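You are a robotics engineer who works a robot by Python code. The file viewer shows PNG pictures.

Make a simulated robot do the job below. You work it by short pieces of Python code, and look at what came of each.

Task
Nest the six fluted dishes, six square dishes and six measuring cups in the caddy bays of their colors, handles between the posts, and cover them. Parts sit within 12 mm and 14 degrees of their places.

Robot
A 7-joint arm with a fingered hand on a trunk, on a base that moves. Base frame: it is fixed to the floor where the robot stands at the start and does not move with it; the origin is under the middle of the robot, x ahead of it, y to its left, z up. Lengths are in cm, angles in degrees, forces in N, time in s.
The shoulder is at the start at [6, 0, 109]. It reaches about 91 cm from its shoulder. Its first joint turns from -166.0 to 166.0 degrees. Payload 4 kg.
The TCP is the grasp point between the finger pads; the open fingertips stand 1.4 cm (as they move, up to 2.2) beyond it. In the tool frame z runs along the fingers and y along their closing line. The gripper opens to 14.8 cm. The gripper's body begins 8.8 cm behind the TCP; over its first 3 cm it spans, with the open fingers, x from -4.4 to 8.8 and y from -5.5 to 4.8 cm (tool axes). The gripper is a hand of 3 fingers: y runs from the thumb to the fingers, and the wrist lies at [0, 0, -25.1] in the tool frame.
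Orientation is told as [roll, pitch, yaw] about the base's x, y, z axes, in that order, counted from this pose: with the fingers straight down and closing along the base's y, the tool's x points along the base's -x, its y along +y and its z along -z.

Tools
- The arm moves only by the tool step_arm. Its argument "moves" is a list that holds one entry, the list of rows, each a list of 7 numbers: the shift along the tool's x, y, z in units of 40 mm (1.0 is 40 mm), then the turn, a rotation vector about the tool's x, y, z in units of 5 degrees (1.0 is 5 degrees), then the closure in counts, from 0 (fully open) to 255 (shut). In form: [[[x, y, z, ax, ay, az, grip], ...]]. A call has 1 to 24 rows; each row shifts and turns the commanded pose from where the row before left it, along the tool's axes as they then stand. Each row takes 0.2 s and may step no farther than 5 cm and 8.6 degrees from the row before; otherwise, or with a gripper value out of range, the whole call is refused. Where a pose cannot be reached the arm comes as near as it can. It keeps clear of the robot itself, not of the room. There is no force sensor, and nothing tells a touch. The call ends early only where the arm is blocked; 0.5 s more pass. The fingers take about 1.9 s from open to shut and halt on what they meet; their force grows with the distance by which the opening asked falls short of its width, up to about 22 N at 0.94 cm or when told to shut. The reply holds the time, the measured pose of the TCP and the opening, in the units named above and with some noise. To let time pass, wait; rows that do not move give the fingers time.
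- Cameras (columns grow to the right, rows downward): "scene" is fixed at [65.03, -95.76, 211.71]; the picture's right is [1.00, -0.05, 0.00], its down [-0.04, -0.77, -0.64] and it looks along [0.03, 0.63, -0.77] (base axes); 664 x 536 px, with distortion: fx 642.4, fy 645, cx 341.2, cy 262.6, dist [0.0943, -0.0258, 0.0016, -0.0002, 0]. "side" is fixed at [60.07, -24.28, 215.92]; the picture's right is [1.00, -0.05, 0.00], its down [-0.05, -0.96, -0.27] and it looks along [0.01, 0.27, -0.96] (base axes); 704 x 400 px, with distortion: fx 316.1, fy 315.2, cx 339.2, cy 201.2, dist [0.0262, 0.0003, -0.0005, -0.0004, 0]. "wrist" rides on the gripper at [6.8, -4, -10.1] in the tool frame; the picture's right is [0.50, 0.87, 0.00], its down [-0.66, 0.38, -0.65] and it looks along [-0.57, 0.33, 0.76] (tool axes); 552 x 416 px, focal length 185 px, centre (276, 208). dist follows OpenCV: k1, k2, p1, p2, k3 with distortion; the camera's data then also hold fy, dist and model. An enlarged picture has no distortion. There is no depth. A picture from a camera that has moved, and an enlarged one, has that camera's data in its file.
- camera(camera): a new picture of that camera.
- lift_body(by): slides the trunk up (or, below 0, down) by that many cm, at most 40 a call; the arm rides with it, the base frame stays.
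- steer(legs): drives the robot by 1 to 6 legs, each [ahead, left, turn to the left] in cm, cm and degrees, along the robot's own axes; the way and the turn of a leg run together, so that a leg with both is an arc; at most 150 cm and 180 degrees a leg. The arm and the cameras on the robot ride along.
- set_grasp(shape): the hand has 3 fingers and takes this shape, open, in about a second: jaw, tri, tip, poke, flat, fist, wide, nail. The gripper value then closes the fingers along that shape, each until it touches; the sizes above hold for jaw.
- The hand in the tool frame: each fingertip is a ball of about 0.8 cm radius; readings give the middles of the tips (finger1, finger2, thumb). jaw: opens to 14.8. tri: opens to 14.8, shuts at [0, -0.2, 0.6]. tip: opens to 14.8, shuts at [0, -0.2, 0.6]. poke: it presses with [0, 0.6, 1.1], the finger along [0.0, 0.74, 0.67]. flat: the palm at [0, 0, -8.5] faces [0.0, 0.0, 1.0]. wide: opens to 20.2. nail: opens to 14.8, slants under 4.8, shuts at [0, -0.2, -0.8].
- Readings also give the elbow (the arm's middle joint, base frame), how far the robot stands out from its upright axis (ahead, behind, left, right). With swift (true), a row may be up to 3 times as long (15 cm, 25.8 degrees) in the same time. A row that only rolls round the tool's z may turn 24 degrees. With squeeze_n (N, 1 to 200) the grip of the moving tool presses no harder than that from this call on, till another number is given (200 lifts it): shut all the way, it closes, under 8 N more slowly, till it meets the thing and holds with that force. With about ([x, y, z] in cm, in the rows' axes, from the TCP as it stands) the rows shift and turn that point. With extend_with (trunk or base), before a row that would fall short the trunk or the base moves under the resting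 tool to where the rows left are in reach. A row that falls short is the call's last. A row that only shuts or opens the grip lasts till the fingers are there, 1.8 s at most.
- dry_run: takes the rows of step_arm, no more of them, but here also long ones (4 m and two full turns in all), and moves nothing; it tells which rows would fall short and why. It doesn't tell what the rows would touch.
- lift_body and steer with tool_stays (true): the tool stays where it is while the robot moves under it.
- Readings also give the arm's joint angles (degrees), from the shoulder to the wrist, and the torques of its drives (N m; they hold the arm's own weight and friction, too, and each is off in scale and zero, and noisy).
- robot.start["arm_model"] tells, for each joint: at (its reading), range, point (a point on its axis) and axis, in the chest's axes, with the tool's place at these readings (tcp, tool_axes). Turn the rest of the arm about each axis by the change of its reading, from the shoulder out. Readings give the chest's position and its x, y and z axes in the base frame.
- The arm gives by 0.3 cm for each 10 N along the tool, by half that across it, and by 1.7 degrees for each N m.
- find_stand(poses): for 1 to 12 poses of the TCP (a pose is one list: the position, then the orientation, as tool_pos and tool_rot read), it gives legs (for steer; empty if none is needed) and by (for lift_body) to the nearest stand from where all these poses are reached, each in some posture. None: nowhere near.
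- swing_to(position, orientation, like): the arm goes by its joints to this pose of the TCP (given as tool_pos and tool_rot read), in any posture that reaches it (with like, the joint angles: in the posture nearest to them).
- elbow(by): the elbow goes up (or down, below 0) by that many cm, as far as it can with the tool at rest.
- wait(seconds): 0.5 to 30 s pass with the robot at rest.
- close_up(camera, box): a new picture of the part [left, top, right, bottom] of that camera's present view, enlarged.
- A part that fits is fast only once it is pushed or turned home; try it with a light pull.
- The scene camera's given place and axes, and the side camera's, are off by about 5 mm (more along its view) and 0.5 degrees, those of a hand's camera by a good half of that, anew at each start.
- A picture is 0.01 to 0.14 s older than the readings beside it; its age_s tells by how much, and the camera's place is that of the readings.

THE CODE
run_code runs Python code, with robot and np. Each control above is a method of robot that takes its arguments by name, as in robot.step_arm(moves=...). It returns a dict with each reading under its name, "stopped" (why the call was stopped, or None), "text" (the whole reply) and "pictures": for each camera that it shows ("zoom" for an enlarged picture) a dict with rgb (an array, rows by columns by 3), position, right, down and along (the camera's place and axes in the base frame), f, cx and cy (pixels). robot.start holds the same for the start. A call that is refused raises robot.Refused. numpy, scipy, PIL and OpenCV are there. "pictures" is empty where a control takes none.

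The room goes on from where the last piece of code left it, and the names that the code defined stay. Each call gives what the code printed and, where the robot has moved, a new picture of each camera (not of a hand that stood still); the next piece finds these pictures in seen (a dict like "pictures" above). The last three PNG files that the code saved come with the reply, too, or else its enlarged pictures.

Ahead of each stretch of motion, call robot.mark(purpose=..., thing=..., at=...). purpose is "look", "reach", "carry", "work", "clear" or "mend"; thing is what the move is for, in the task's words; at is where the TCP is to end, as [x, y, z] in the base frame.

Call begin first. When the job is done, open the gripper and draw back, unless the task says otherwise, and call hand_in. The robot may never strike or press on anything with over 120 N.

Request:
begin()

```text
The code runs in /workdir/runs/start0.
time_s: 0.0
tool_pos: [37.38, 14.31, 120.1]
tool_rot: [0.0, -0.1, -0.1]
grip_width: 14.78
shape: jaw
fingertips: [[7.14, 4.16, 0.55], [-7.09, 4.15, 0.61], [0.02, -8.22, 0.61]]
joint angles: [-32.0, -2.7, -7.0, 95.0, -0.3, 87.7, -65.0]
joint torques: [-0.11, -6.96, 0.17, -6.23, -0.01, 0.06, 0.01]
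elbow: [7.93, 0.73, 142.86]
trunk travel left (down, up): [-52.5, 6.5]
robot x, y, heading: [-0.05, -0.1, -0.2]
stands out: [45.6, 28.5, 32.9, 26.1]
chest position: [0.02, -0.02, 108.94]
chest axes: [[1.0, 0.0, 0.0], [0.0, 1.0, -0.0001], [0.0, 0.0001, 1.0]]
at 0 s; pictures: scene, wrist, side
```

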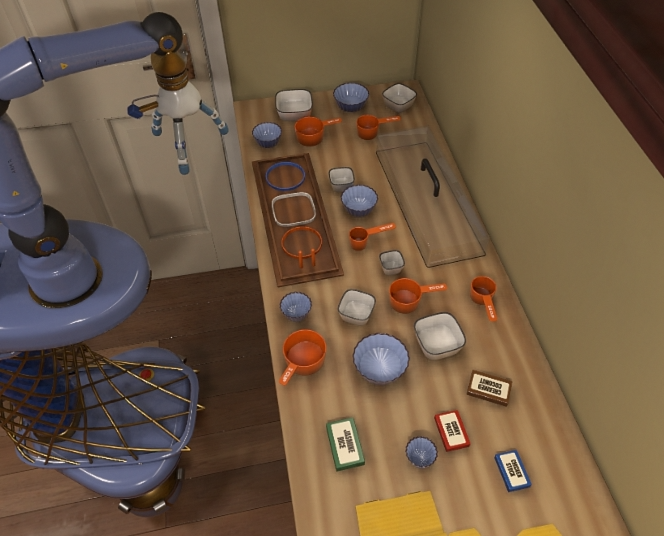

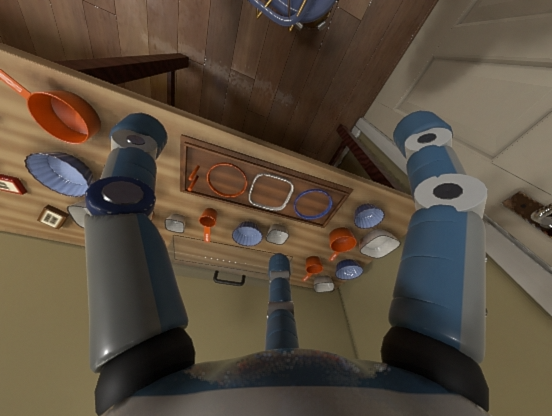

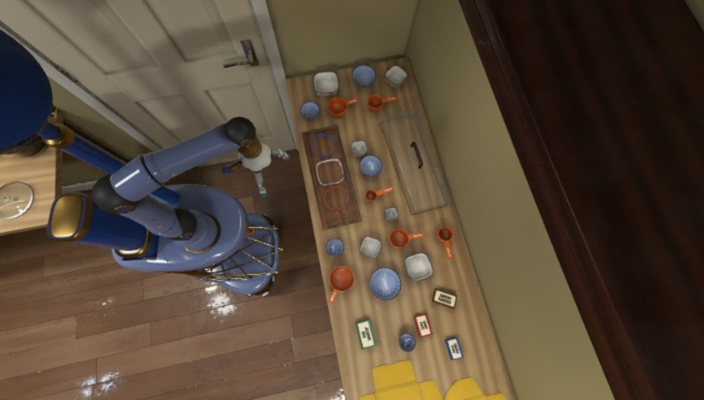

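```python
import json
print(robot.start.keys())
print(robot.start['text'])
print(robot.start['arm_model'])
for k,v in robot.start['pictures'].items():
    print(k,{a:(b if a!='rgb' else b.shape) for a,b in v.items()})
from PIL import Image
r=robot.close_up(camera='scene',box=[230,70,470,270])
print(r['text']); print({a:(b if a!='rgb' else b.shape) for a,b in r['pictures']['zoom'].items()})
r2=robot.close_up(camera='scene',box=[260,240,540,500])
```

```text
dict_keys(['stopped', 'text', 'time_s', 'tool_pos', 'tool_rot', 'grip_width', 'shape', 'fingertips', 'joint angles', 'joint torques', 'elbow', 'trunk travel left (down, up)', 'robot x, y, heading', 'stands out', 'chest position', 'chest axes', 'pictures', 'arm_model'])
time_s: 0.0
tool_pos: [37.38, 14.31, 120.1]
tool_rot: [0.0, -0.1, -0.1]
grip_width: 14.78
shape: jaw
fingertips: [[7.14, 4.16, 0.55], [-7.09, 4.15, 0.61], [0.02, -8.22, 0.61]]
joint angles: [-32.0, -2.7, -7.0, 95.0, -0.3, 87.7, -65.0]
joint torques: [-0.11, -6.96, 0.17, -6.23, -0.01, 0.06, 0.01]
elbow: [7.93, 0.73, 142.86]
trunk travel left (down, up): [-52.5, 6.5]
robot x, y, heading: [-0.05, -0.1, -0.2]
stands out: [45.6, 28.5, 32.9, 26.1]
chest position: [0.02, -0.02, 108.94]
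chest axes: [[1.0, 0.0, 0.0], [0.0, 1.0, -0.0001], [0.0, 0.0001, 1.0]]
{'at': [-32.03, -2.72, -7.02, 94.96, -0.34, 87.73, -64.98], 'range': [[-164.0, 164.0], [-84.0, 118.0], [-147.0, 147.0], [2.0, 147.0], [-164.0, 164.0], [-115.0, 115.0], [-172.0, 172.0]], 'point': [[6.0, -0.01, -16.17], [6.0, -0.01, 0.02], [5.59, -0.27, 10.11], [7.95, 0.68, 33.81], [17.46, 5.1, 37.05], [37.37, 14.39, 36.19], [37.37, 14.39, 29.19]], 'axis': [[0.0, 0.0001, -1.0], [-0.5303, 0.8478, 0.0001], [-0.0403, -0.0253, 0.9989], [-0.4228, 0.9062, 0.0059], [0.9054, 0.4227, -0.0394], [-0.423, 0.9061, 0.0], [0.0001, 0.0, -1.0]], 'slides': [False, False, False, False, False, False, False], 'tcp': [37.37, 14.39, 11.12], 'tool_axes': [[-1.0, -0.0002, -0.0001], [-0.0002, 1.0, 0.0], [0.0001, 0.0, -1.0]]}
scene {'position': array([ 65.03, -95.76, 211.71]), 'right': array([ 0.9989, -0.0463,  0.    ]), 'down': array([-0.0357, -0.7717, -0.635 ]), 'along': array([ 0.0294,  0.6343, -0.7725]), 'f': 642.4, 'cx': 341.2, 'cy': 262.6, 'fy': 645.0, 'dist': array([ 0.0943, -0.0258,  0.0016, -0.0002,  0.    ]), 'model': 'radial', 'age_s': 0.105, 'rgb': (536, 664, 3)}
wrist {'position': array([ 30.5 ,  10.69, 130.12]), 'right': array([-4.999e-01,  8.660e-01, -8.000e-04]), 'down': array([0.6545, 0.3785, 0.6545]), 'along': array([ 0.5671,  0.3266, -0.7561]), 'f': 185.3, 'cx': 276.0, 'cy': 208.0, 'age_s': 0.048, 'rgb': (416, 552, 3)}
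side {'position': array([ 60.07, -24.28, 215.92]), 'right': array([ 0.9986, -0.0536,  0.    ]), 'down': array([-0.0516, -0.9624, -0.2668]), 'along': array([ 0.0143,  0.2665, -0.9637]), 'f': 316.1, 'cx': 339.2, 'cy': 201.2, 'fy': 315.2, 'dist': array([ 0.0262,  0.0003, -0.0005, -0.0004,  0.    ]), 'model': 'radial', 'age_s': 0.1, 'rgb': (400, 704, 3)}
2.71 times; it has an f, cx and cy of its own
{'position': array([ 65.03, -95.76, 211.71]), 'right': array([ 0.9989, -0.0463,  0.    ]), 'down': array([-0.0357, -0.7717, -0.635 ]), 'along': array([ 0.0294,  0.6343, -0.7725]), 'f': 1740.6, 'cx': 308.3, 'cy': 516.3, 'age_s': 0.105, 'rgb': (536, 664, 3)}
at 0 s; pictures: 002_zoom.png, 003_zoom.png
```

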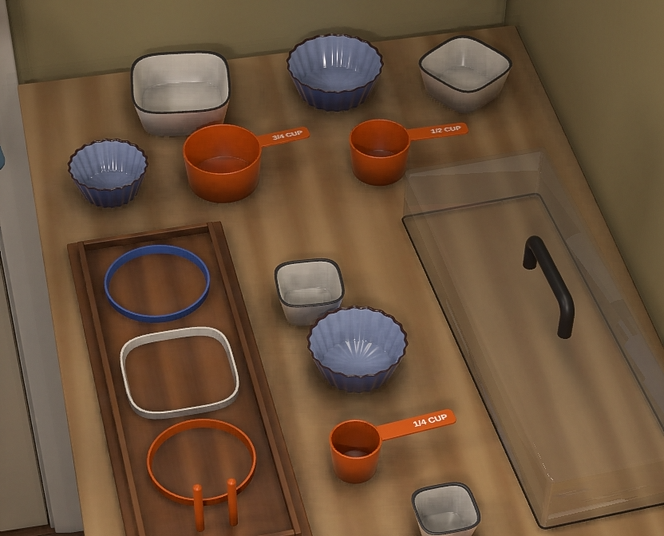

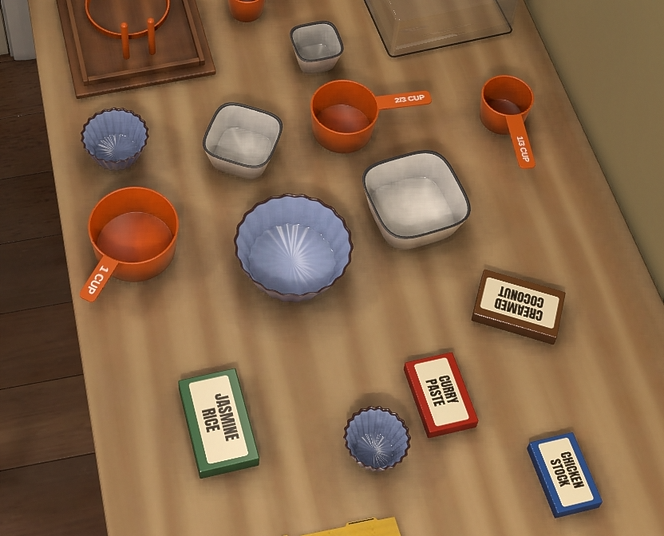

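```python
import cv2, pickle, os
from scipy.spatial.transform import Rotation as Rot
from scipy.optimize import least_squares
from PIL import Image, ImageDraw
def proj(c,P):
    P=np.atleast_2d(np.array(P,float))-c['position']
    z=P@c['along']; x=P@c['right']/z; y=P@c['down']/z
    if 'dist' in c and c['dist'] is not None:
        k1,k2,p1,p2,k3=c['dist']; r2=x*x+y*y; s=1+k1*r2+k2*r2**2+k3*r2**3
        x,y=x*s+2*p1*x*y+p2*(r2+2*x*x), y*s+p1*(r2+2*y*y)+2*p2*x*y
    return np.stack([c['cx']+c['f']*x,c['cy']+c.get('fy',c['f'])*y],1)
def ray(c,uv):
    uv=np.atleast_2d(np.array(uv,float))
    x=(uv[:,0]-c['cx'])/c['f']; y=(uv[:,1]-c['cy'])/c.get('fy',c['f'])
    if 'dist' in c and c['dist'] is not None:
        p=cv2.undistortPoints(np.stack([x,y],1)[:,None,:],np.eye(3),np.array(c['dist']))[:,0]; x,y=p[:,0],p[:,1]
    d=x[:,None]*c['right']+y[:,None]*c['down']+c['along']
    return d/np.linalg.norm(d,axis=1,keepdims=True)
def onz(c,uv,z):
    d=ray(c,uv); t=(z-c['position'][2])/d[:,2]
    return c['position']+t[:,None]*d
def tri(obs):
    A=np.zeros((3,3));b=np.zeros(3)
    for c,uv in obs:
        d=ray(c,uv)[0]; M=np.eye(3)-np.outer(d,d); A+=M; b+=M@c['position']
    P=np.linalg.solve(A,b)
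    return P,[np.linalg.norm(np.cross(P-c['position'],ray(c,uv)[0])) for c,uv in obs]
Z={}
def zoom(name,cam,box):
    r=robot.close_up(camera=cam,box=[int(b) for b in box]); Z[name]=r['pictures']['zoom']; return Z[name]
def save(name,img): Image.fromarray(img).save(name+'.png')
S0=robot.start['pictures']
zoom('cad_sc','scene',[225,145,385,295]); zoom('cad_si','side',[270,120,400,235]); zoom('cad_w','wrist',[170,120,370,240])
```

```text
at 0 s; pictures: 004_zoom.png, 005_zoom.png, 006_zoom.png
```

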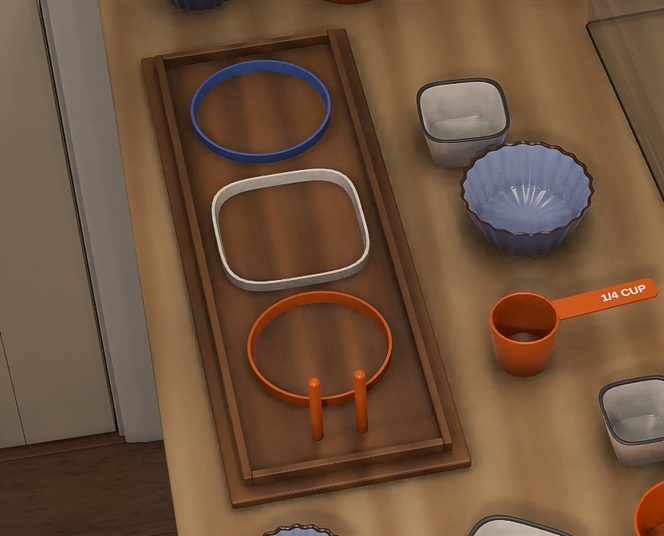

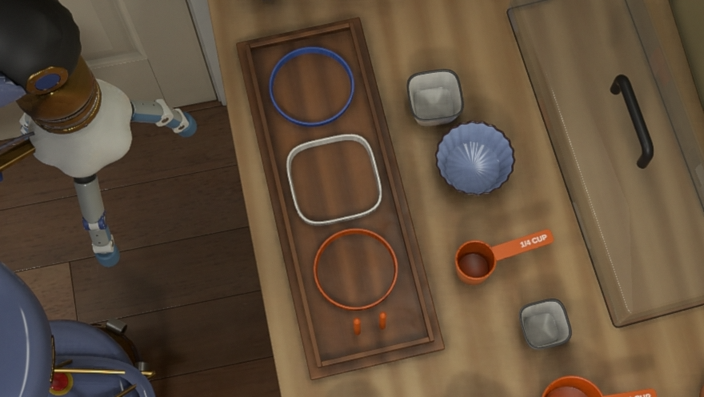

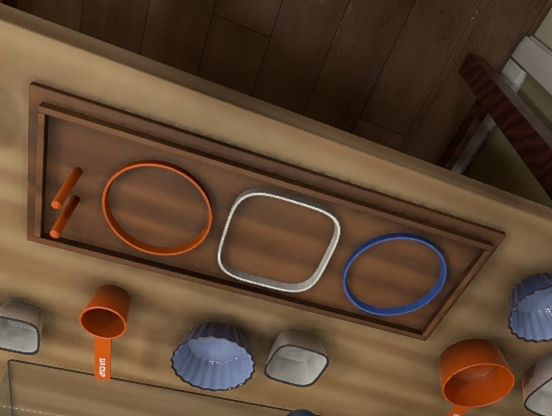

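```python
a,b,w=Z['cad_sc'],Z['cad_si'],Z['cad_w']
pts={'FL':[(a,(141,58)),(b,(237,42)),(w,(506,233))],'FR':[(a,(345,28)),(b,(359,18))],'NR':[(a,(471,462)),(b,(443,347))],'NL':[(a,(232,503)),(b,(311,379)),(w,(30,83))],
'p1':[(a,(314,381)),(b,(357,323)),(w,(56,203))],'p2':[(a,(360,373)),(b,(382,317)),(w,(55,232))]}
for k,o in pts.items():
    P,e=tri(o); print(k,P.round(2),np.round(e,2))
    if len(o)==3:
        for i,j in [(0,1),(0,2),(1,2)]:
            P,e=tri([o[i],o[j]]); print('   ',i,j,P.round(2),np.round(e,2))
zoom('lid_sc','scene',[350,115,520,280]); zoom('lid_si','side',[350,100,480,225]); zoom('lid_w','wrist',[150,215,330,320])
```

```text
FL [46.18 44.87 86.93] [0.49 0.69 0.36]
    0 1 [46.54 43.67 88.52] [0.45 0.45]
    0 2 [45.82 44.73 87.29] [0.23 0.23]
    1 2 [46.5  45.79 85.17] [0.31 0.31]
FR [62.58 46.   88.98] [0.31 0.31]
NR [70.46  2.29 87.82] [0.25 0.25]
NL [54.29 -0.57 87.64] [0.37 0.46 0.13]
    0 1 [54.38 -0.84 88.26] [0.38 0.38]
    0 2 [54.   -0.5  87.83] [0.05 0.05]
    1 2 [54.64 -0.64 86.89] [0.11 0.11]
p1 [60.12  4.8  93.54] [0.41 0.53 0.19]
    0 1 [60.19  4.16 94.72] [0.35 0.35]
    0 2 [59.8   4.98 93.72] [0. 0.]
    1 2 [60.58  4.75 92.69] [0.08 0.08]
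p2 [63.14  5.4  93.52] [0.35 0.48 0.2 ]
    0 1 [63.17  4.72 94.72] [0.26 0.26]
    0 2 [62.88  5.59 93.65] [0.01 0.01]
    1 2 [63.54  5.34 92.79] [0.15 0.15]
at 0 s; pictures: 007_zoom.png, 008_zoom.png, 009_zoom.png
```

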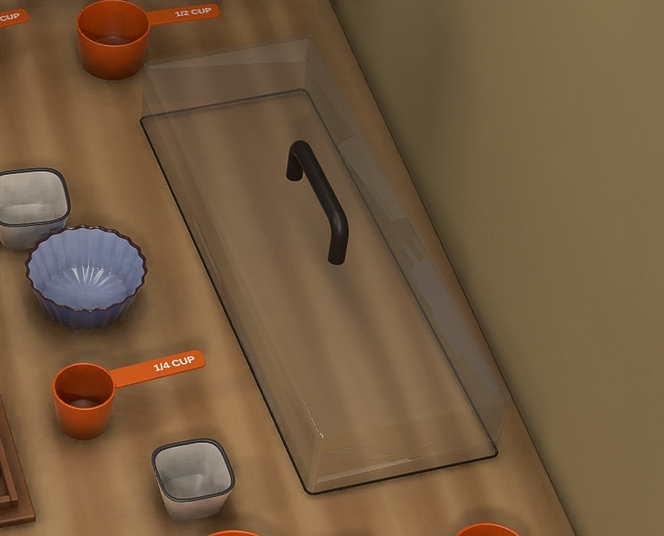

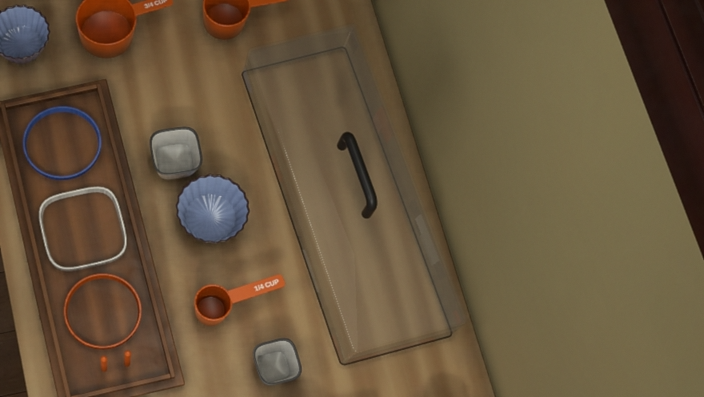

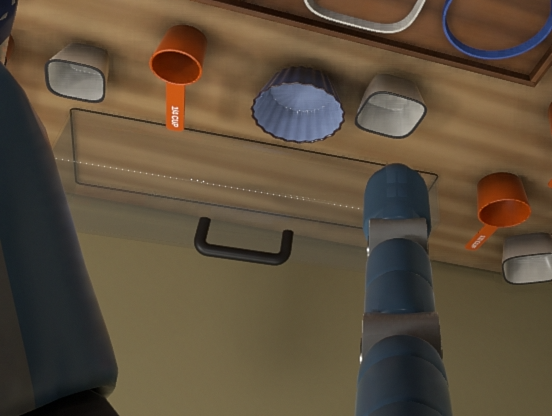

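```python
objs={'Fa':(266,134),'Fb':(351,96),'Fc':(359,200),'Fd':(296,305),'Fe':(381,358),'Ff':(421,452),
'Sa':(294,104),'Sb':(399,96),'Sc':(342,178),'Sd':(392,262),'Se':(357,306),'Sf':(440,335),
'C34':(315,130),'C12':(375,125),'C14':(368,237),'C23':(415,293),'C13':(483,295),'C1':(300,357)}
rough={}
for k,(u,v) in objs.items():
    P=onz(S0['scene'],(u,v),90)[0]; rough[k]=P
    zoom(k+'_sc','scene',[u-55,v-44,u+55,v+44])
    u2,v2=proj(S0['side'],P)[0]
    zoom(k+'_si','side',[u2-58,v2-33,u2+58,v2+33])
    print(k,P.round(1),Z[k+'_sc']['f'],Z[k+'_si']['f'])
def mosaic(names,fn,w=440,h=400,cols=3):
    rows=(len(names)+cols-1)//cols
    M=np.zeros((rows*h,cols*w,3),np.uint8)
    for i,n in enumerate(names):
        im=Z[n]['rgb'] if isinstance(n,str) else n; H,W=im.shape[:2]
        y0=max(0,(H-h)//2);x0=max(0,(W-w)//2); cr=im[y0:y0+h,x0:x0+w]
        M[(i//cols)*h:(i//cols)*h+cr.shape[0],(i%cols)*w:(i%cols)*w+cr.shape[1]]=cr
    save(fn,M)
mosaic([k+'_sc' for k in objs if k[0]=='F'],'mF'); mosaic([k+'_sc' for k in objs if k[0]=='S'],'mS'); mosaic([k+'_sc' for k in objs if k[0]=='C'],'mC')
```

```text
Fa [50.  53.5 90. ] 3896.9 1906.4
Fb [75.8 70.4 90. ] 3891.1 1918.2
Fc [75.4 25.4 90. ] 3879.7 1897.0
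Fd [58.6 -8.  90. ] 3888.2 1897.0
Fe [ 77.1 -23.   90. ] 3888.2 1901.7
Ff [ 83.1 -44.3  90. ] 3911.3 1911.1
Sa [58.2 67.2 90. ] 3896.9 1915.8
Sb [90.6 69.7 90. ] 3899.7 1913.4
Sc [71.3 34.1 90. ] 3879.7 1899.4
Sd [82.1  3.8 90. ] 3888.2 1897.0
Se [72.7 -9.  90. ] 3882.6 1897.0
Sf [ 90.8 -17.7  90. ] 3899.7 1899.4
C34 [64.3 54.7 90. ] 3888.2 1908.7
C12 [82.1 56.2 90. ] 3888.2 1906.4
C14 [76.8 12.2 90. ] 3882.6 1897.0
C23 [86.6 -5.9 90. ] 3894.0 1897.0
C13 [102.4  -7.1  90. ] 3925.8 1897.0
C1 [ 59.4 -21.9  90. ] 3888.2 1904.0
at 0 s; pictures: mF.png, mS.png, mC.png
```

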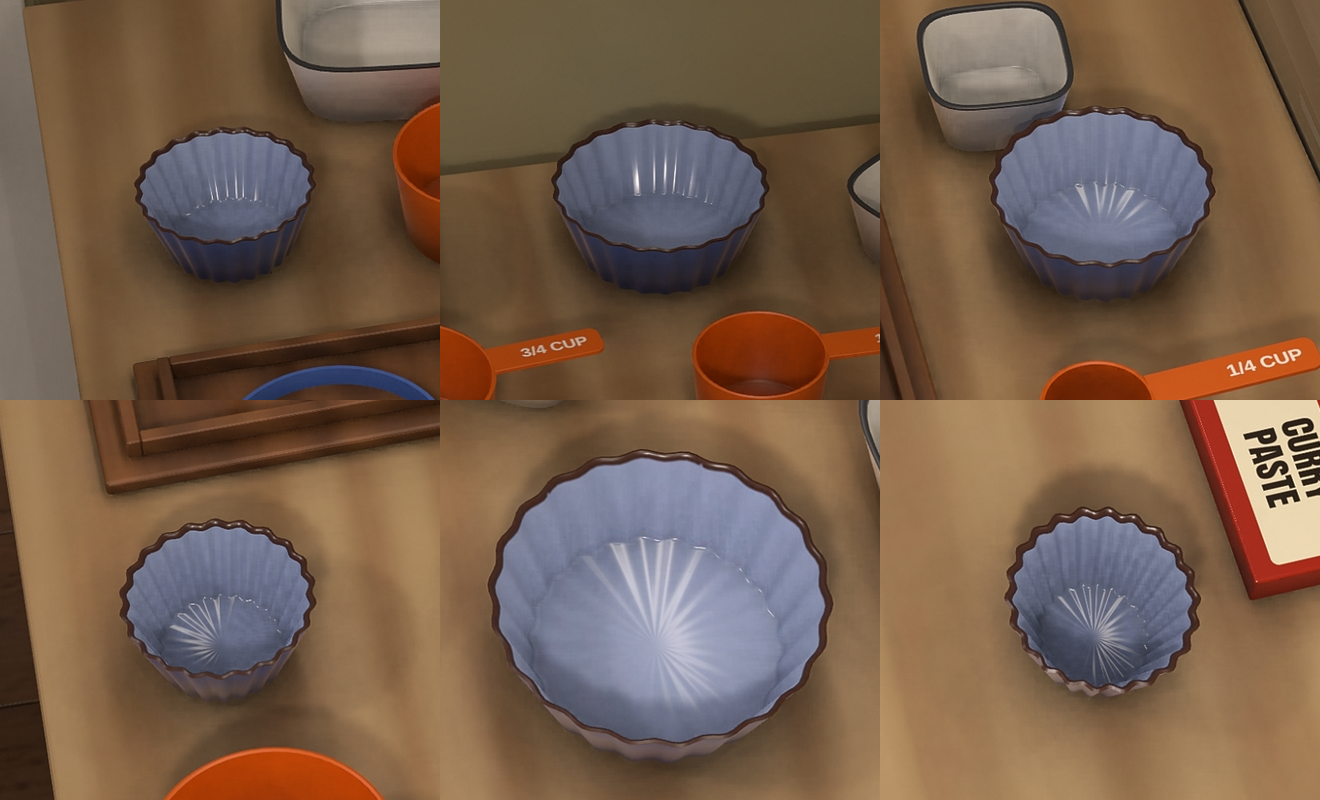

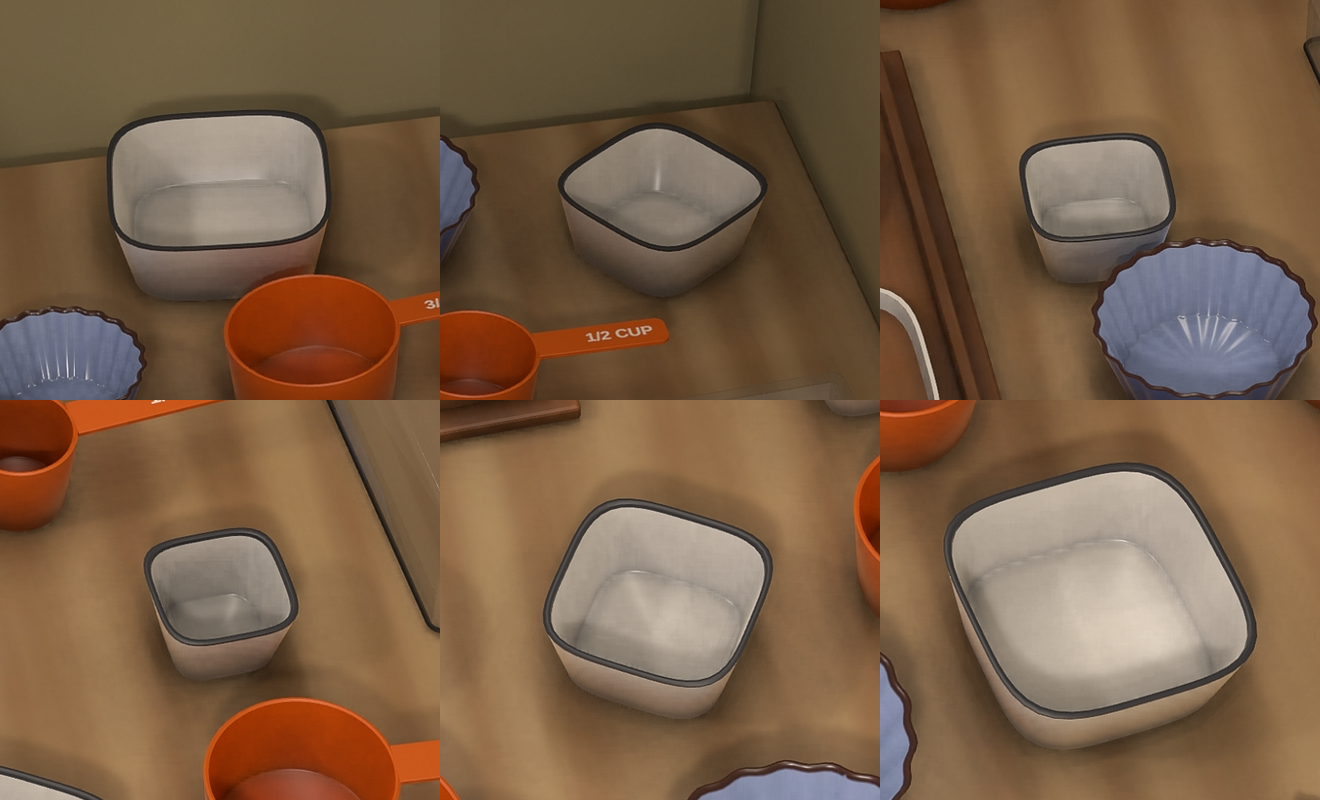

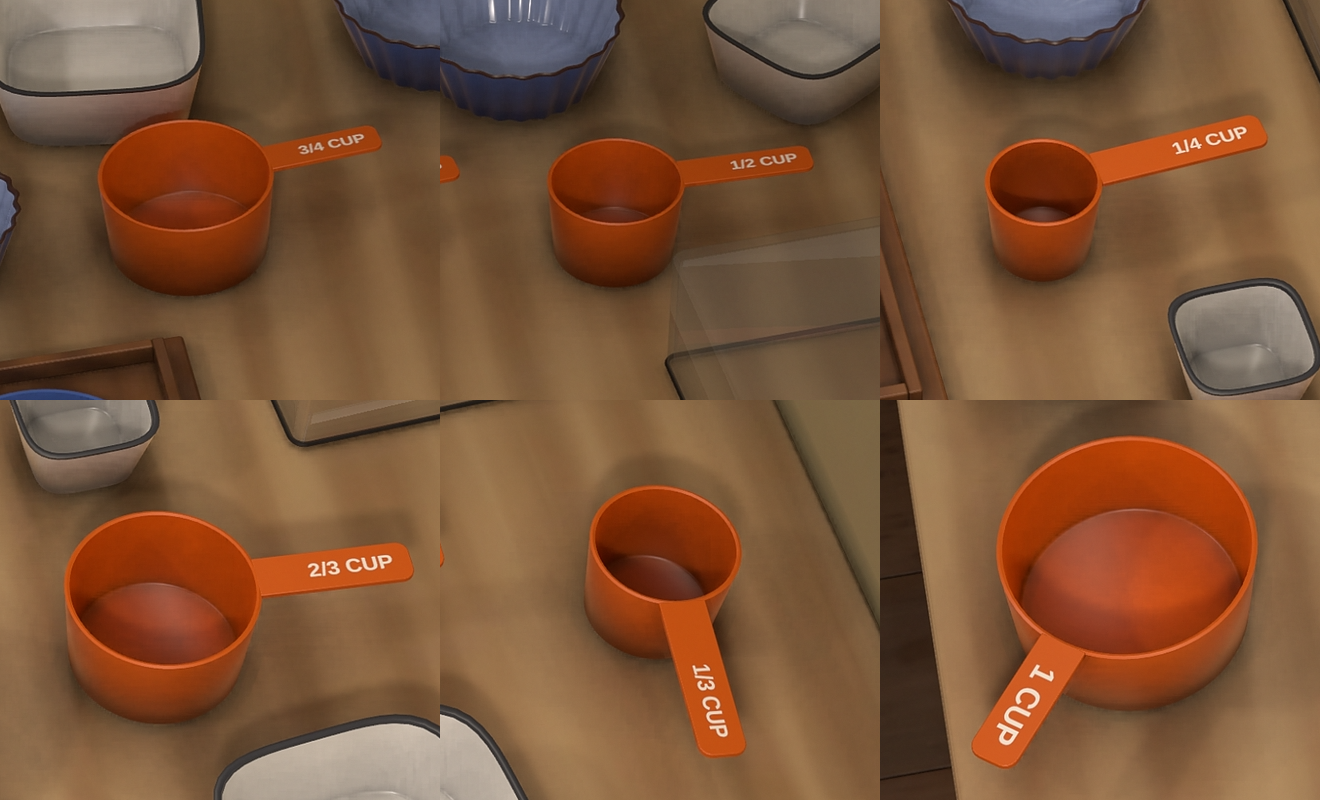

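```python
mosaic([k+'_si' for k in objs if k[0]=='F'],'mF',h=300); mosaic([k+'_si' for k in objs if k[0]=='S'],'mS',h=300); mosaic([k+'_si' for k in objs if k[0]=='C'],'mC',h=300)
```

```text
at 0 s; pictures: mF.png, mS.png, mC.png
```

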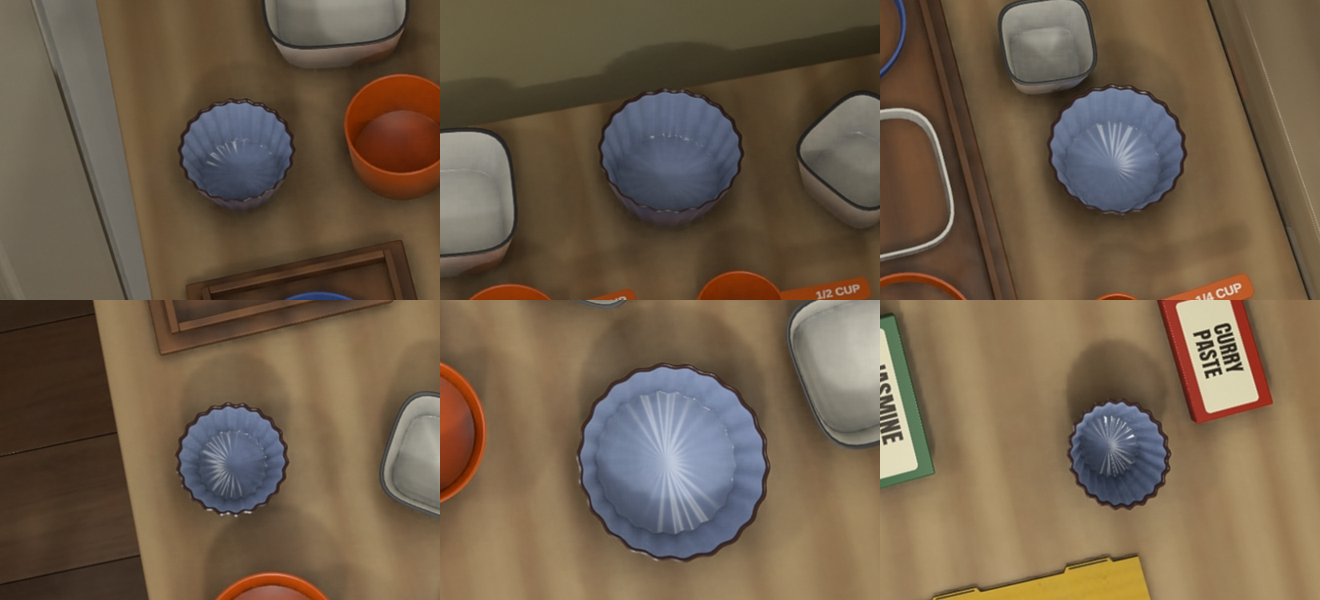

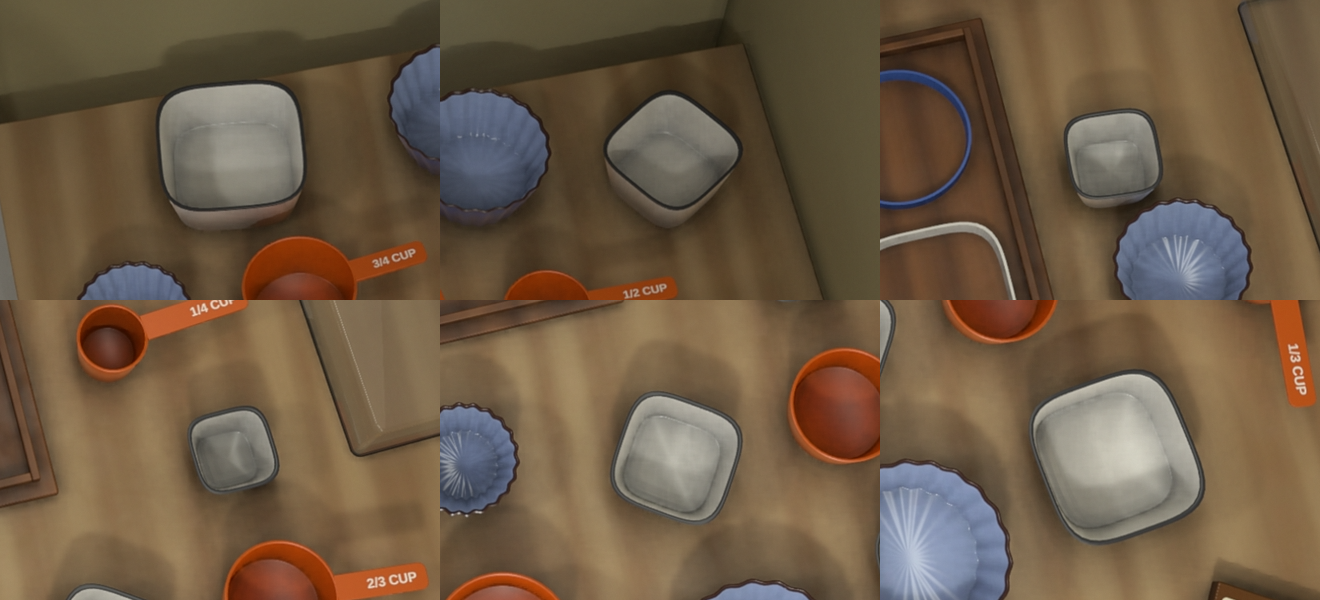

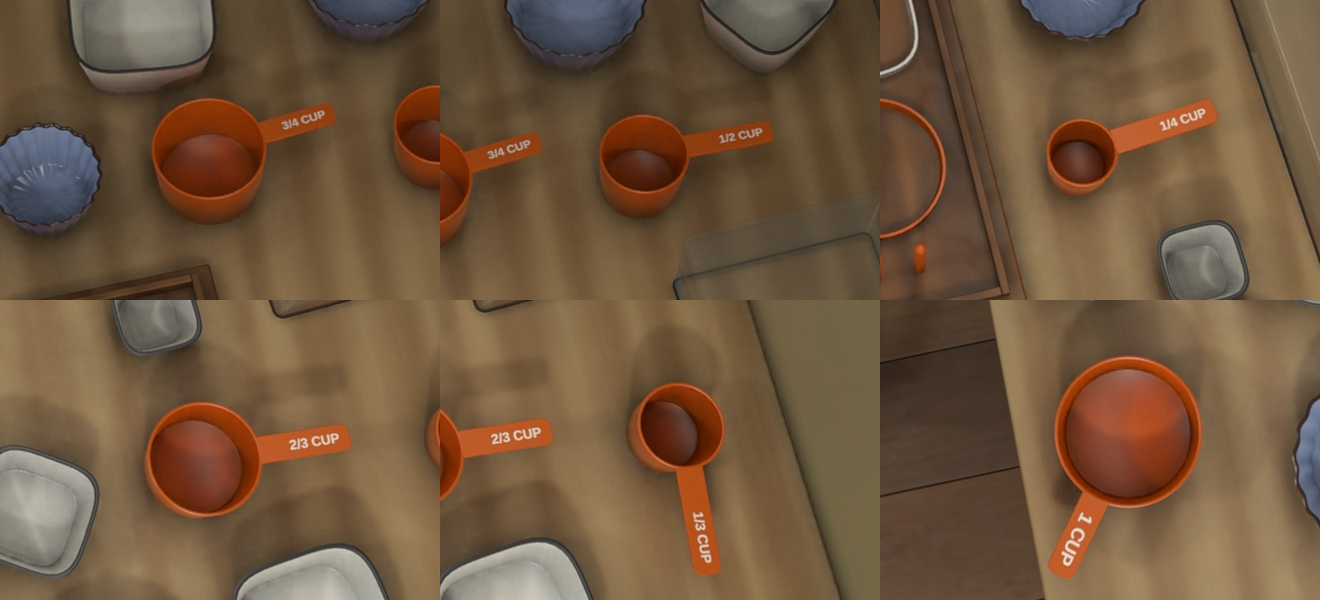

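```python
def Rtool(rot):
    return Rot.from_euler('xyz',rot,degrees=True).as_matrix()@np.diag([-1.,1,-1])
st=robot.start
R0=Rtool(st['tool_rot']); tips=np.array(st['tool_pos'])+np.array(st['fingertips'])@R0.T
print(tips)
zoom('h_sc','scene',[110,60,250,180]); zoom('h_si','side',[200,125,320,205])
for n in ['h_sc','h_si']:
    im=Z[n]['rgb'].copy()
    uv=proj(Z[n],tips); print(uv)
    for p,t in zip(uv,tips):
        rr=0.8*Z[n]['f']/((t-Z[n]['position'])@Z[n]['along'])
        cv2.circle(im,(int(p[0]),int(p[1])),int(rr),(255,0,0),1)
    save(n,cv2.resize(im,None,fx=1.6,fy=1.6,interpolation=cv2.INTER_CUBIC))
```

```text
[[ 30.24824224  18.48245361 119.53753919]
 [ 44.47828616  18.44761746 119.50237531]
 [ 37.34671811   6.09004557 119.48996602]]
[[237.03350554 325.97607944]
 [528.13276753 318.37050289]
 [355.95872974 494.32687162]]
[[258.7477149  168.04142524]
 [473.79044508 158.09164445]
 [364.23500446 341.56969386]]
at 0 s; pictures: h_sc.png, h_si.png
```

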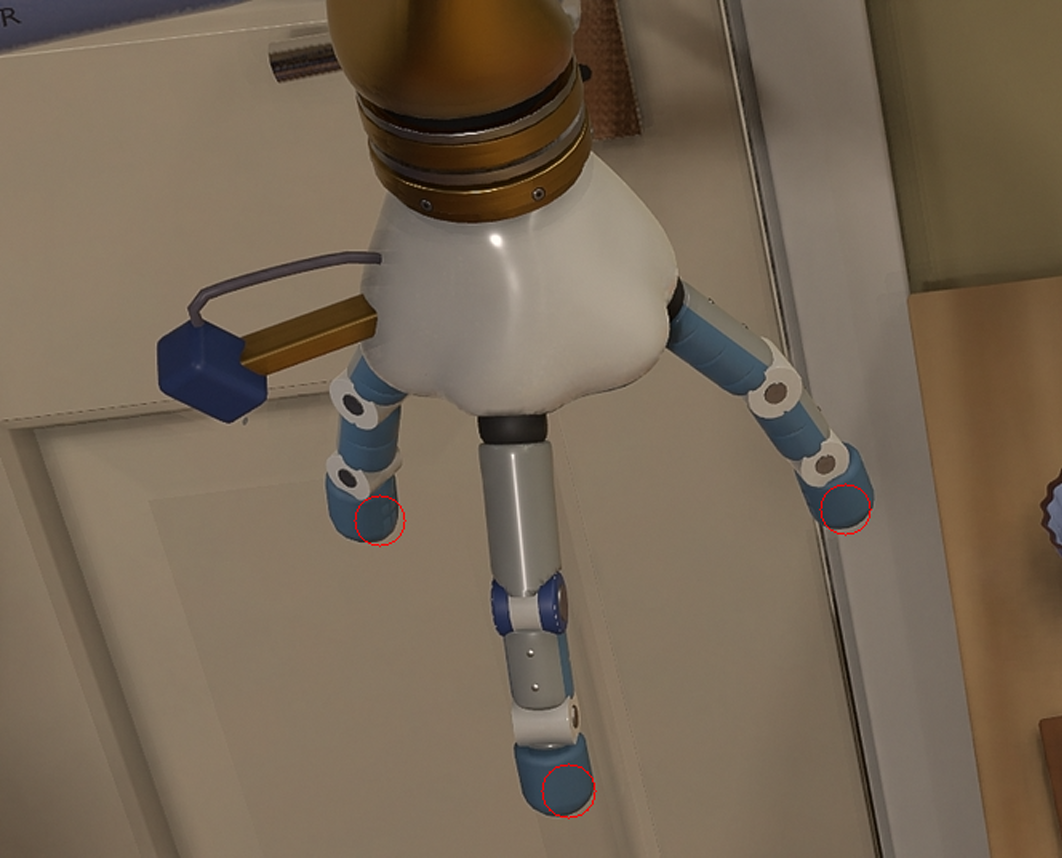

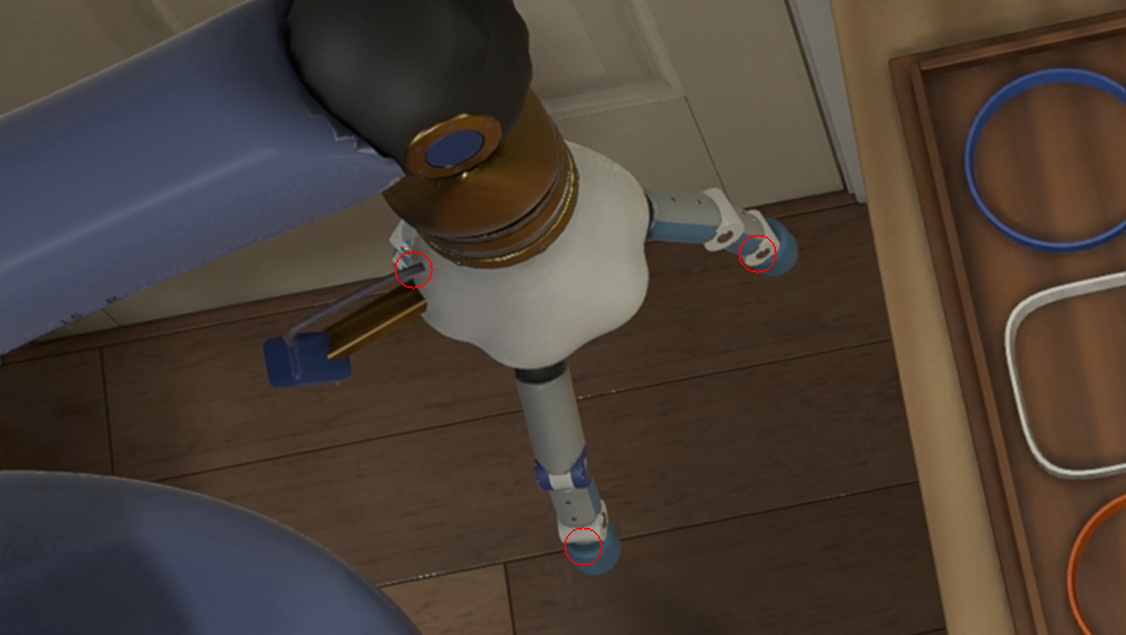

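```python
zoom('b_sc','scene',[0,170,340,536]); zoom('b_si','side',[30,60,370,330]); zoom('b_w','wrist',[120,0,480,240])
```

```text
at 0 s; pictures: 048_zoom.png, 049_zoom.png, 050_zoom.png
```

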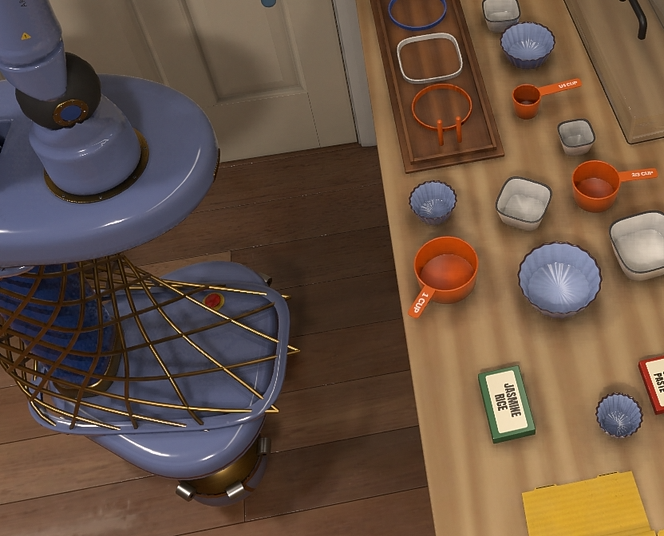

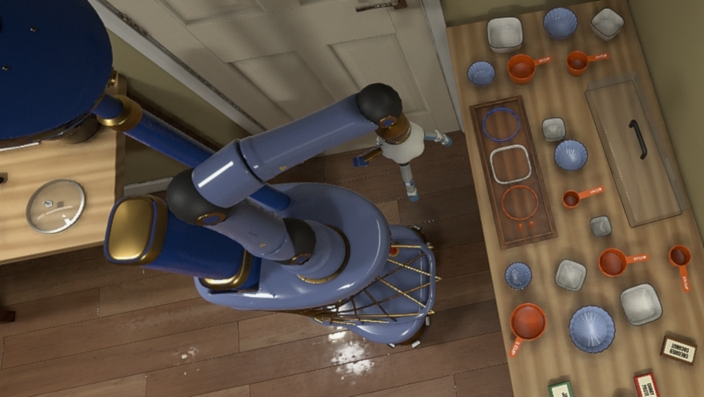

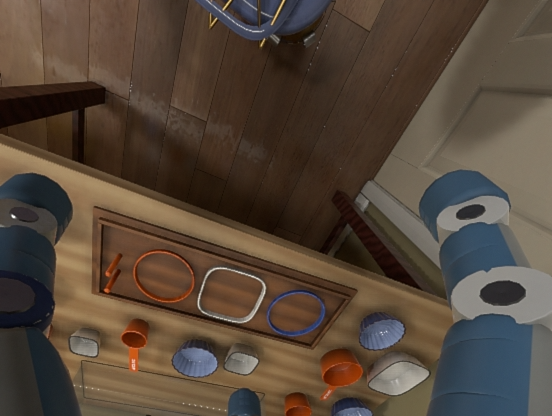

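```python
w=Z['b_w']
print('leg R',onz(w,[(104,88),(106,103)],0).round(1),'leg L',onz(w,[(337,190),(333,200),(354,198)],0).round(1))
print('base front wheel',onz(w,[(290,45),(318,40)],5).round(1), onz(w,[(250,38),(263,46)],25).round(1))
sc=S0['scene'];si=S0['side']
print('table edge',onz(sc,[(234,101),(262,300),(296,535)],86.5).round(1), 'far corner',onz(sc,[(420,79),(590,460)],86.5).round(1))
print('door bottom',onz(sc,[(150,278),(246,266)],0).round(1))
for z in (85,90,93):
    print(z,'deck sc',onz(Z['b_sc'],[(218,160),(180,95),(150,230),(60,250)],z).round(1).tolist(),'si',onz(Z['b_si'],[(390,245),(360,197),(350,295),(300,310),(290,183)],z).round(1).tolist())
print('cage',tri([(Z['b_sc'],(299,351)),(Z['b_si'],(441,279))]))
print('estop',tri([(Z['b_sc'],(213,299)),(Z['b_si'],(394,251))]))
print(robot.find_stand(poses=[[90.6,69.7,92,0,0,0]]))
print(robot.find_stand(poses=[[102.4,-7,92,0,0,0],[58,22,92,0,0,0]]))
```

```text
leg R [[ 58.1 -29.    0. ]
 [ 62.1 -27.4   0. ]] leg L [[42.6 66.6  0. ]
 [46.7 68.   0. ]
 [41.4 75.5  0. ]]
base front wheel [[16.7 21.2  5. ]
 [11.4 28.2  5. ]] [[23.1  9.6 25. ]
 [22.6 13.4 25. ]]
table edge [[ 39.1  74.2  86.5]
 [ 50.2  -3.6  86.5]
 [ 58.4 -57.4  86.5]] far corner [[ 99.   83.   86.5]
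 [116.7 -45.6  86.5]]
door bottom [[-6.6 73.6  0. ]
 [32.7 78.1  0. ]]
85 deck sc [[22.2, 5.5, 85.0], [13.4, 20.6, 85.0], [13.4, -8.2, 85.0], [0.1, -11.3, 85.0]] si [[23.1, 2.8, 85.0], [14.0, 17.6, 85.0], [12.4, -10.7, 85.0], [-1.2, -14.1, 85.0], [-6.9, 23.1, 85.0]]
90 deck sc [[23.9, 1.5, 90.0], [15.4, 16.0, 90.0], [15.5, -11.6, 90.0], [2.6, -14.6, 90.0]] si [[24.5, 1.8, 90.0], [15.7, 16.0, 90.0], [14.2, -11.2, 90.0], [1.2, -14.4, 90.0], [-4.3, 21.3, 90.0]]
93 deck sc [[24.9, -0.9, 93.0], [16.7, 13.3, 93.0], [16.7, -13.7, 93.0], [4.2, -16.6, 93.0]] si [[25.4, 1.1, 93.0], [16.8, 15.1, 93.0], [15.3, -11.5, 93.0], [2.6, -14.7, 93.0], [-2.8, 20.2, 93.0]]
cage (array([27.18966692, -0.25270314, 26.63748916]), [np.float64(0.37678719095287466), np.float64(0.37678719095288443)])
estop (array([ 8.26957699, 11.80098353, 28.92241795]), [np.float64(0.6743794023477805), np.float64(0.6743794023477921)])
{'stopped': None, 'text': 'legs: [[45.0, 37.5, 0.0], [0.0, 0.0, 15.0]]\nby: -20.0', 'legs': [[45.0, 37.5, 0.0], [0.0, 0.0, 15.0]], 'by': -20.0, 'pictures': {}}
{'stopped': None, 'text': 'legs: [[52.5, 0.0, 0.0], [0.0, 0.0, 15.0]]\nby: -20.0', 'legs': [[52.5, 0.0, 0.0], [0.0, 0.0, 15.0]], 'by': -20.0, 'pictures': {}}
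at 0 s; pictures: scene, wrist, side
```

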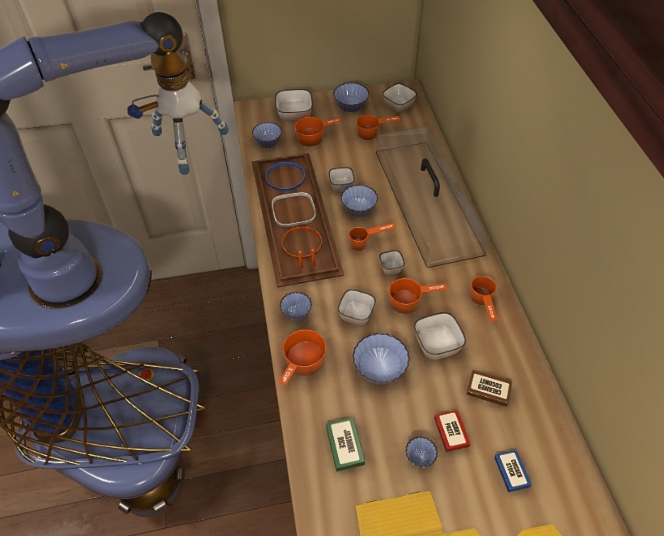

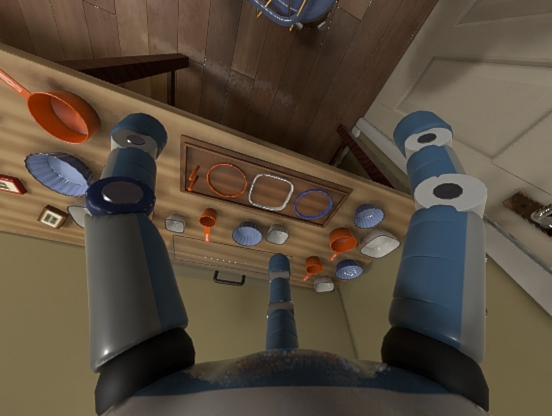

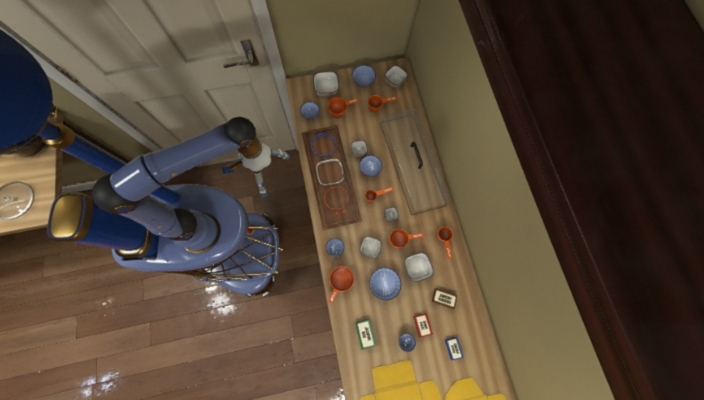

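```python
from scipy.ndimage import map_coordinates, gaussian_filter
AM=robot.start['arm_model']
q0=np.array(AM['at']);PT=np.array(AM['point']);AX=np.array(AM['axis']);AX/=np.linalg.norm(AX,axis=1,keepdims=True)
RNG=np.array(AM['range']);T0=np.array(AM['tcp']);RT0=np.array(AM['tool_axes']).T
def fk(q,full=False):
    R=np.eye(3);t=np.zeros(3);pts=[]
    for i in range(7):
        pts.append(R@PT[i]+t)
        Ri=Rot.from_rotvec(AX[i]*np.radians(q[i]-q0[i])).as_matrix()
        t=t+R@(PT[i]-Ri@PT[i]); R=R@Ri
    return (R@T0+t,R@RT0,np.array(pts)) if full else (R@T0+t,R@RT0)
for j4 in (2,5,10,15,20,25,30,40,60,95,120,147):
    q=q0.copy();q[3]=j4;p,R,pts=fk(q,True);print(j4,np.linalg.norm(pts[5]-pts[1]).round(2),end=' | ')
print()
box={'Fa':((136,316,128,243),(179,295,99,199)),'Fb':((112,329,120,251),(159,304,89,211)),'Fc':((110,336,107,266),(168,307,85,214)),'Fd':((120,316,119,276),(177,289,102,214)),'Fe':((49,393,50,344),(138,329,63,261)),'Ff':((127,319,107,286),(188,291,101,211)),
'Sa':((107,331,110,250),(156,307,80,211)),'Sb':((118,328,123,251),(164,302,90,210)),'Sc':((140,296,133,243),(183,283,109,198)),'Sd':((143,298,127,245),(188,279,105,193)),'Se':((103,333,98,287),(171,303,91,223)),'Sf':((64,377,62,319),(150,326,69,244)),
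'C34':((98,274,120,232),(152,267,98,198)),'C12':((108,245,138,223),(159,249,115,193)),'C14':((105,224,139,223),(166,239,118,186)),'C23':((64,262,111,268),(147,263,101,215)),'C13':((149,302,85,206),(194,285,83,172)),'C1':((117,379,35,259),(175,323,56,208))}
print(Z['Fa_si']['rgb'].shape)
init={}
for k,(b1,b2) in box.items():
    a,b=Z[k+'_sc'],Z[k+'_si']
    H=b['rgb'].shape[0]
    u1=((b1[0]+b1[1])/2+112,(b1[2]+b1[3])/2+68);u2=((b2[0]+b2[1])/2+132,(b2[2]+b2[3])/2+(H-300)//2)
    P,e=tri([(a,u1),(b,u2)])
    d1=(b1[1]-b1[0])/a['f']*((P-a['position'])@a['along']);d2=(b2[1]-b2[0])/b['f']*((P-b['position'])@b['along'])
    init[k]=(P,d1,u1,u2);print(k,P.round(2),np.round(e,2),round(d1,2),round(d2,2))
```

```text
2 66.11 | 5 66.25 | 10 66.38 | 15 66.38 | 20 66.26 | 25 66.01 | 30 65.64 | 40 64.52 | 60 60.81 | 95 49.98 | 120 39.34 | 147 25.78 | 
(397, 704, 3)
Fa [50.81 52.88 91.37] [0.38 0.38] 8.63 8.55
Fb [76.01 68.91 92.  ] [0.33 0.33] 11.0 10.92
Fc [75.76 24.83 91.47] [0.31 0.31] 9.89 9.76
Fd [58.96 -8.52 90.92] [0.39 0.39] 7.48 7.36
Fe [ 77.35 -23.49  91.14] [0.32 0.32] 12.33 12.12
Ff [ 83.4  -44.49  90.89] [0.33 0.33] 6.2 6.22
Sa [58.57 66.04 92.07] [0.36 0.36] 11.2 11.3
Sb [90.72 68.14 91.93] [0.26 0.26] 10.62 10.43
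Sc [71.46 33.61 91.21] [0.3 0.3] 7.05 7.15
Sd [82.37  3.81 90.96] [0.32 0.32] 6.26 6.15
Se [72.98 -9.21 90.95] [0.37 0.37] 8.79 8.67
Sf [ 90.94 -17.87  91.03] [0.32 0.32] 11.51 11.35
C34 [63.06 53.69 92.35] [0.35 0.35] 8.46 8.43
C12 [80.03 54.62 92.52] [0.27 0.27] 6.62 6.62
C14 [74.74 11.8  91.84] [0.31 0.31] 4.94 4.98
C23 [84.48 -6.45 91.73] [0.32 0.32] 7.62 7.63
C13 [102.73  -5.77  91.73] [0.2 0.2] 5.88 6.01
C1 [ 60.91 -20.79  91.76] [0.36 0.36] 9.44 9.37
at 0 s; pictures: none, as the robot has not moved
```

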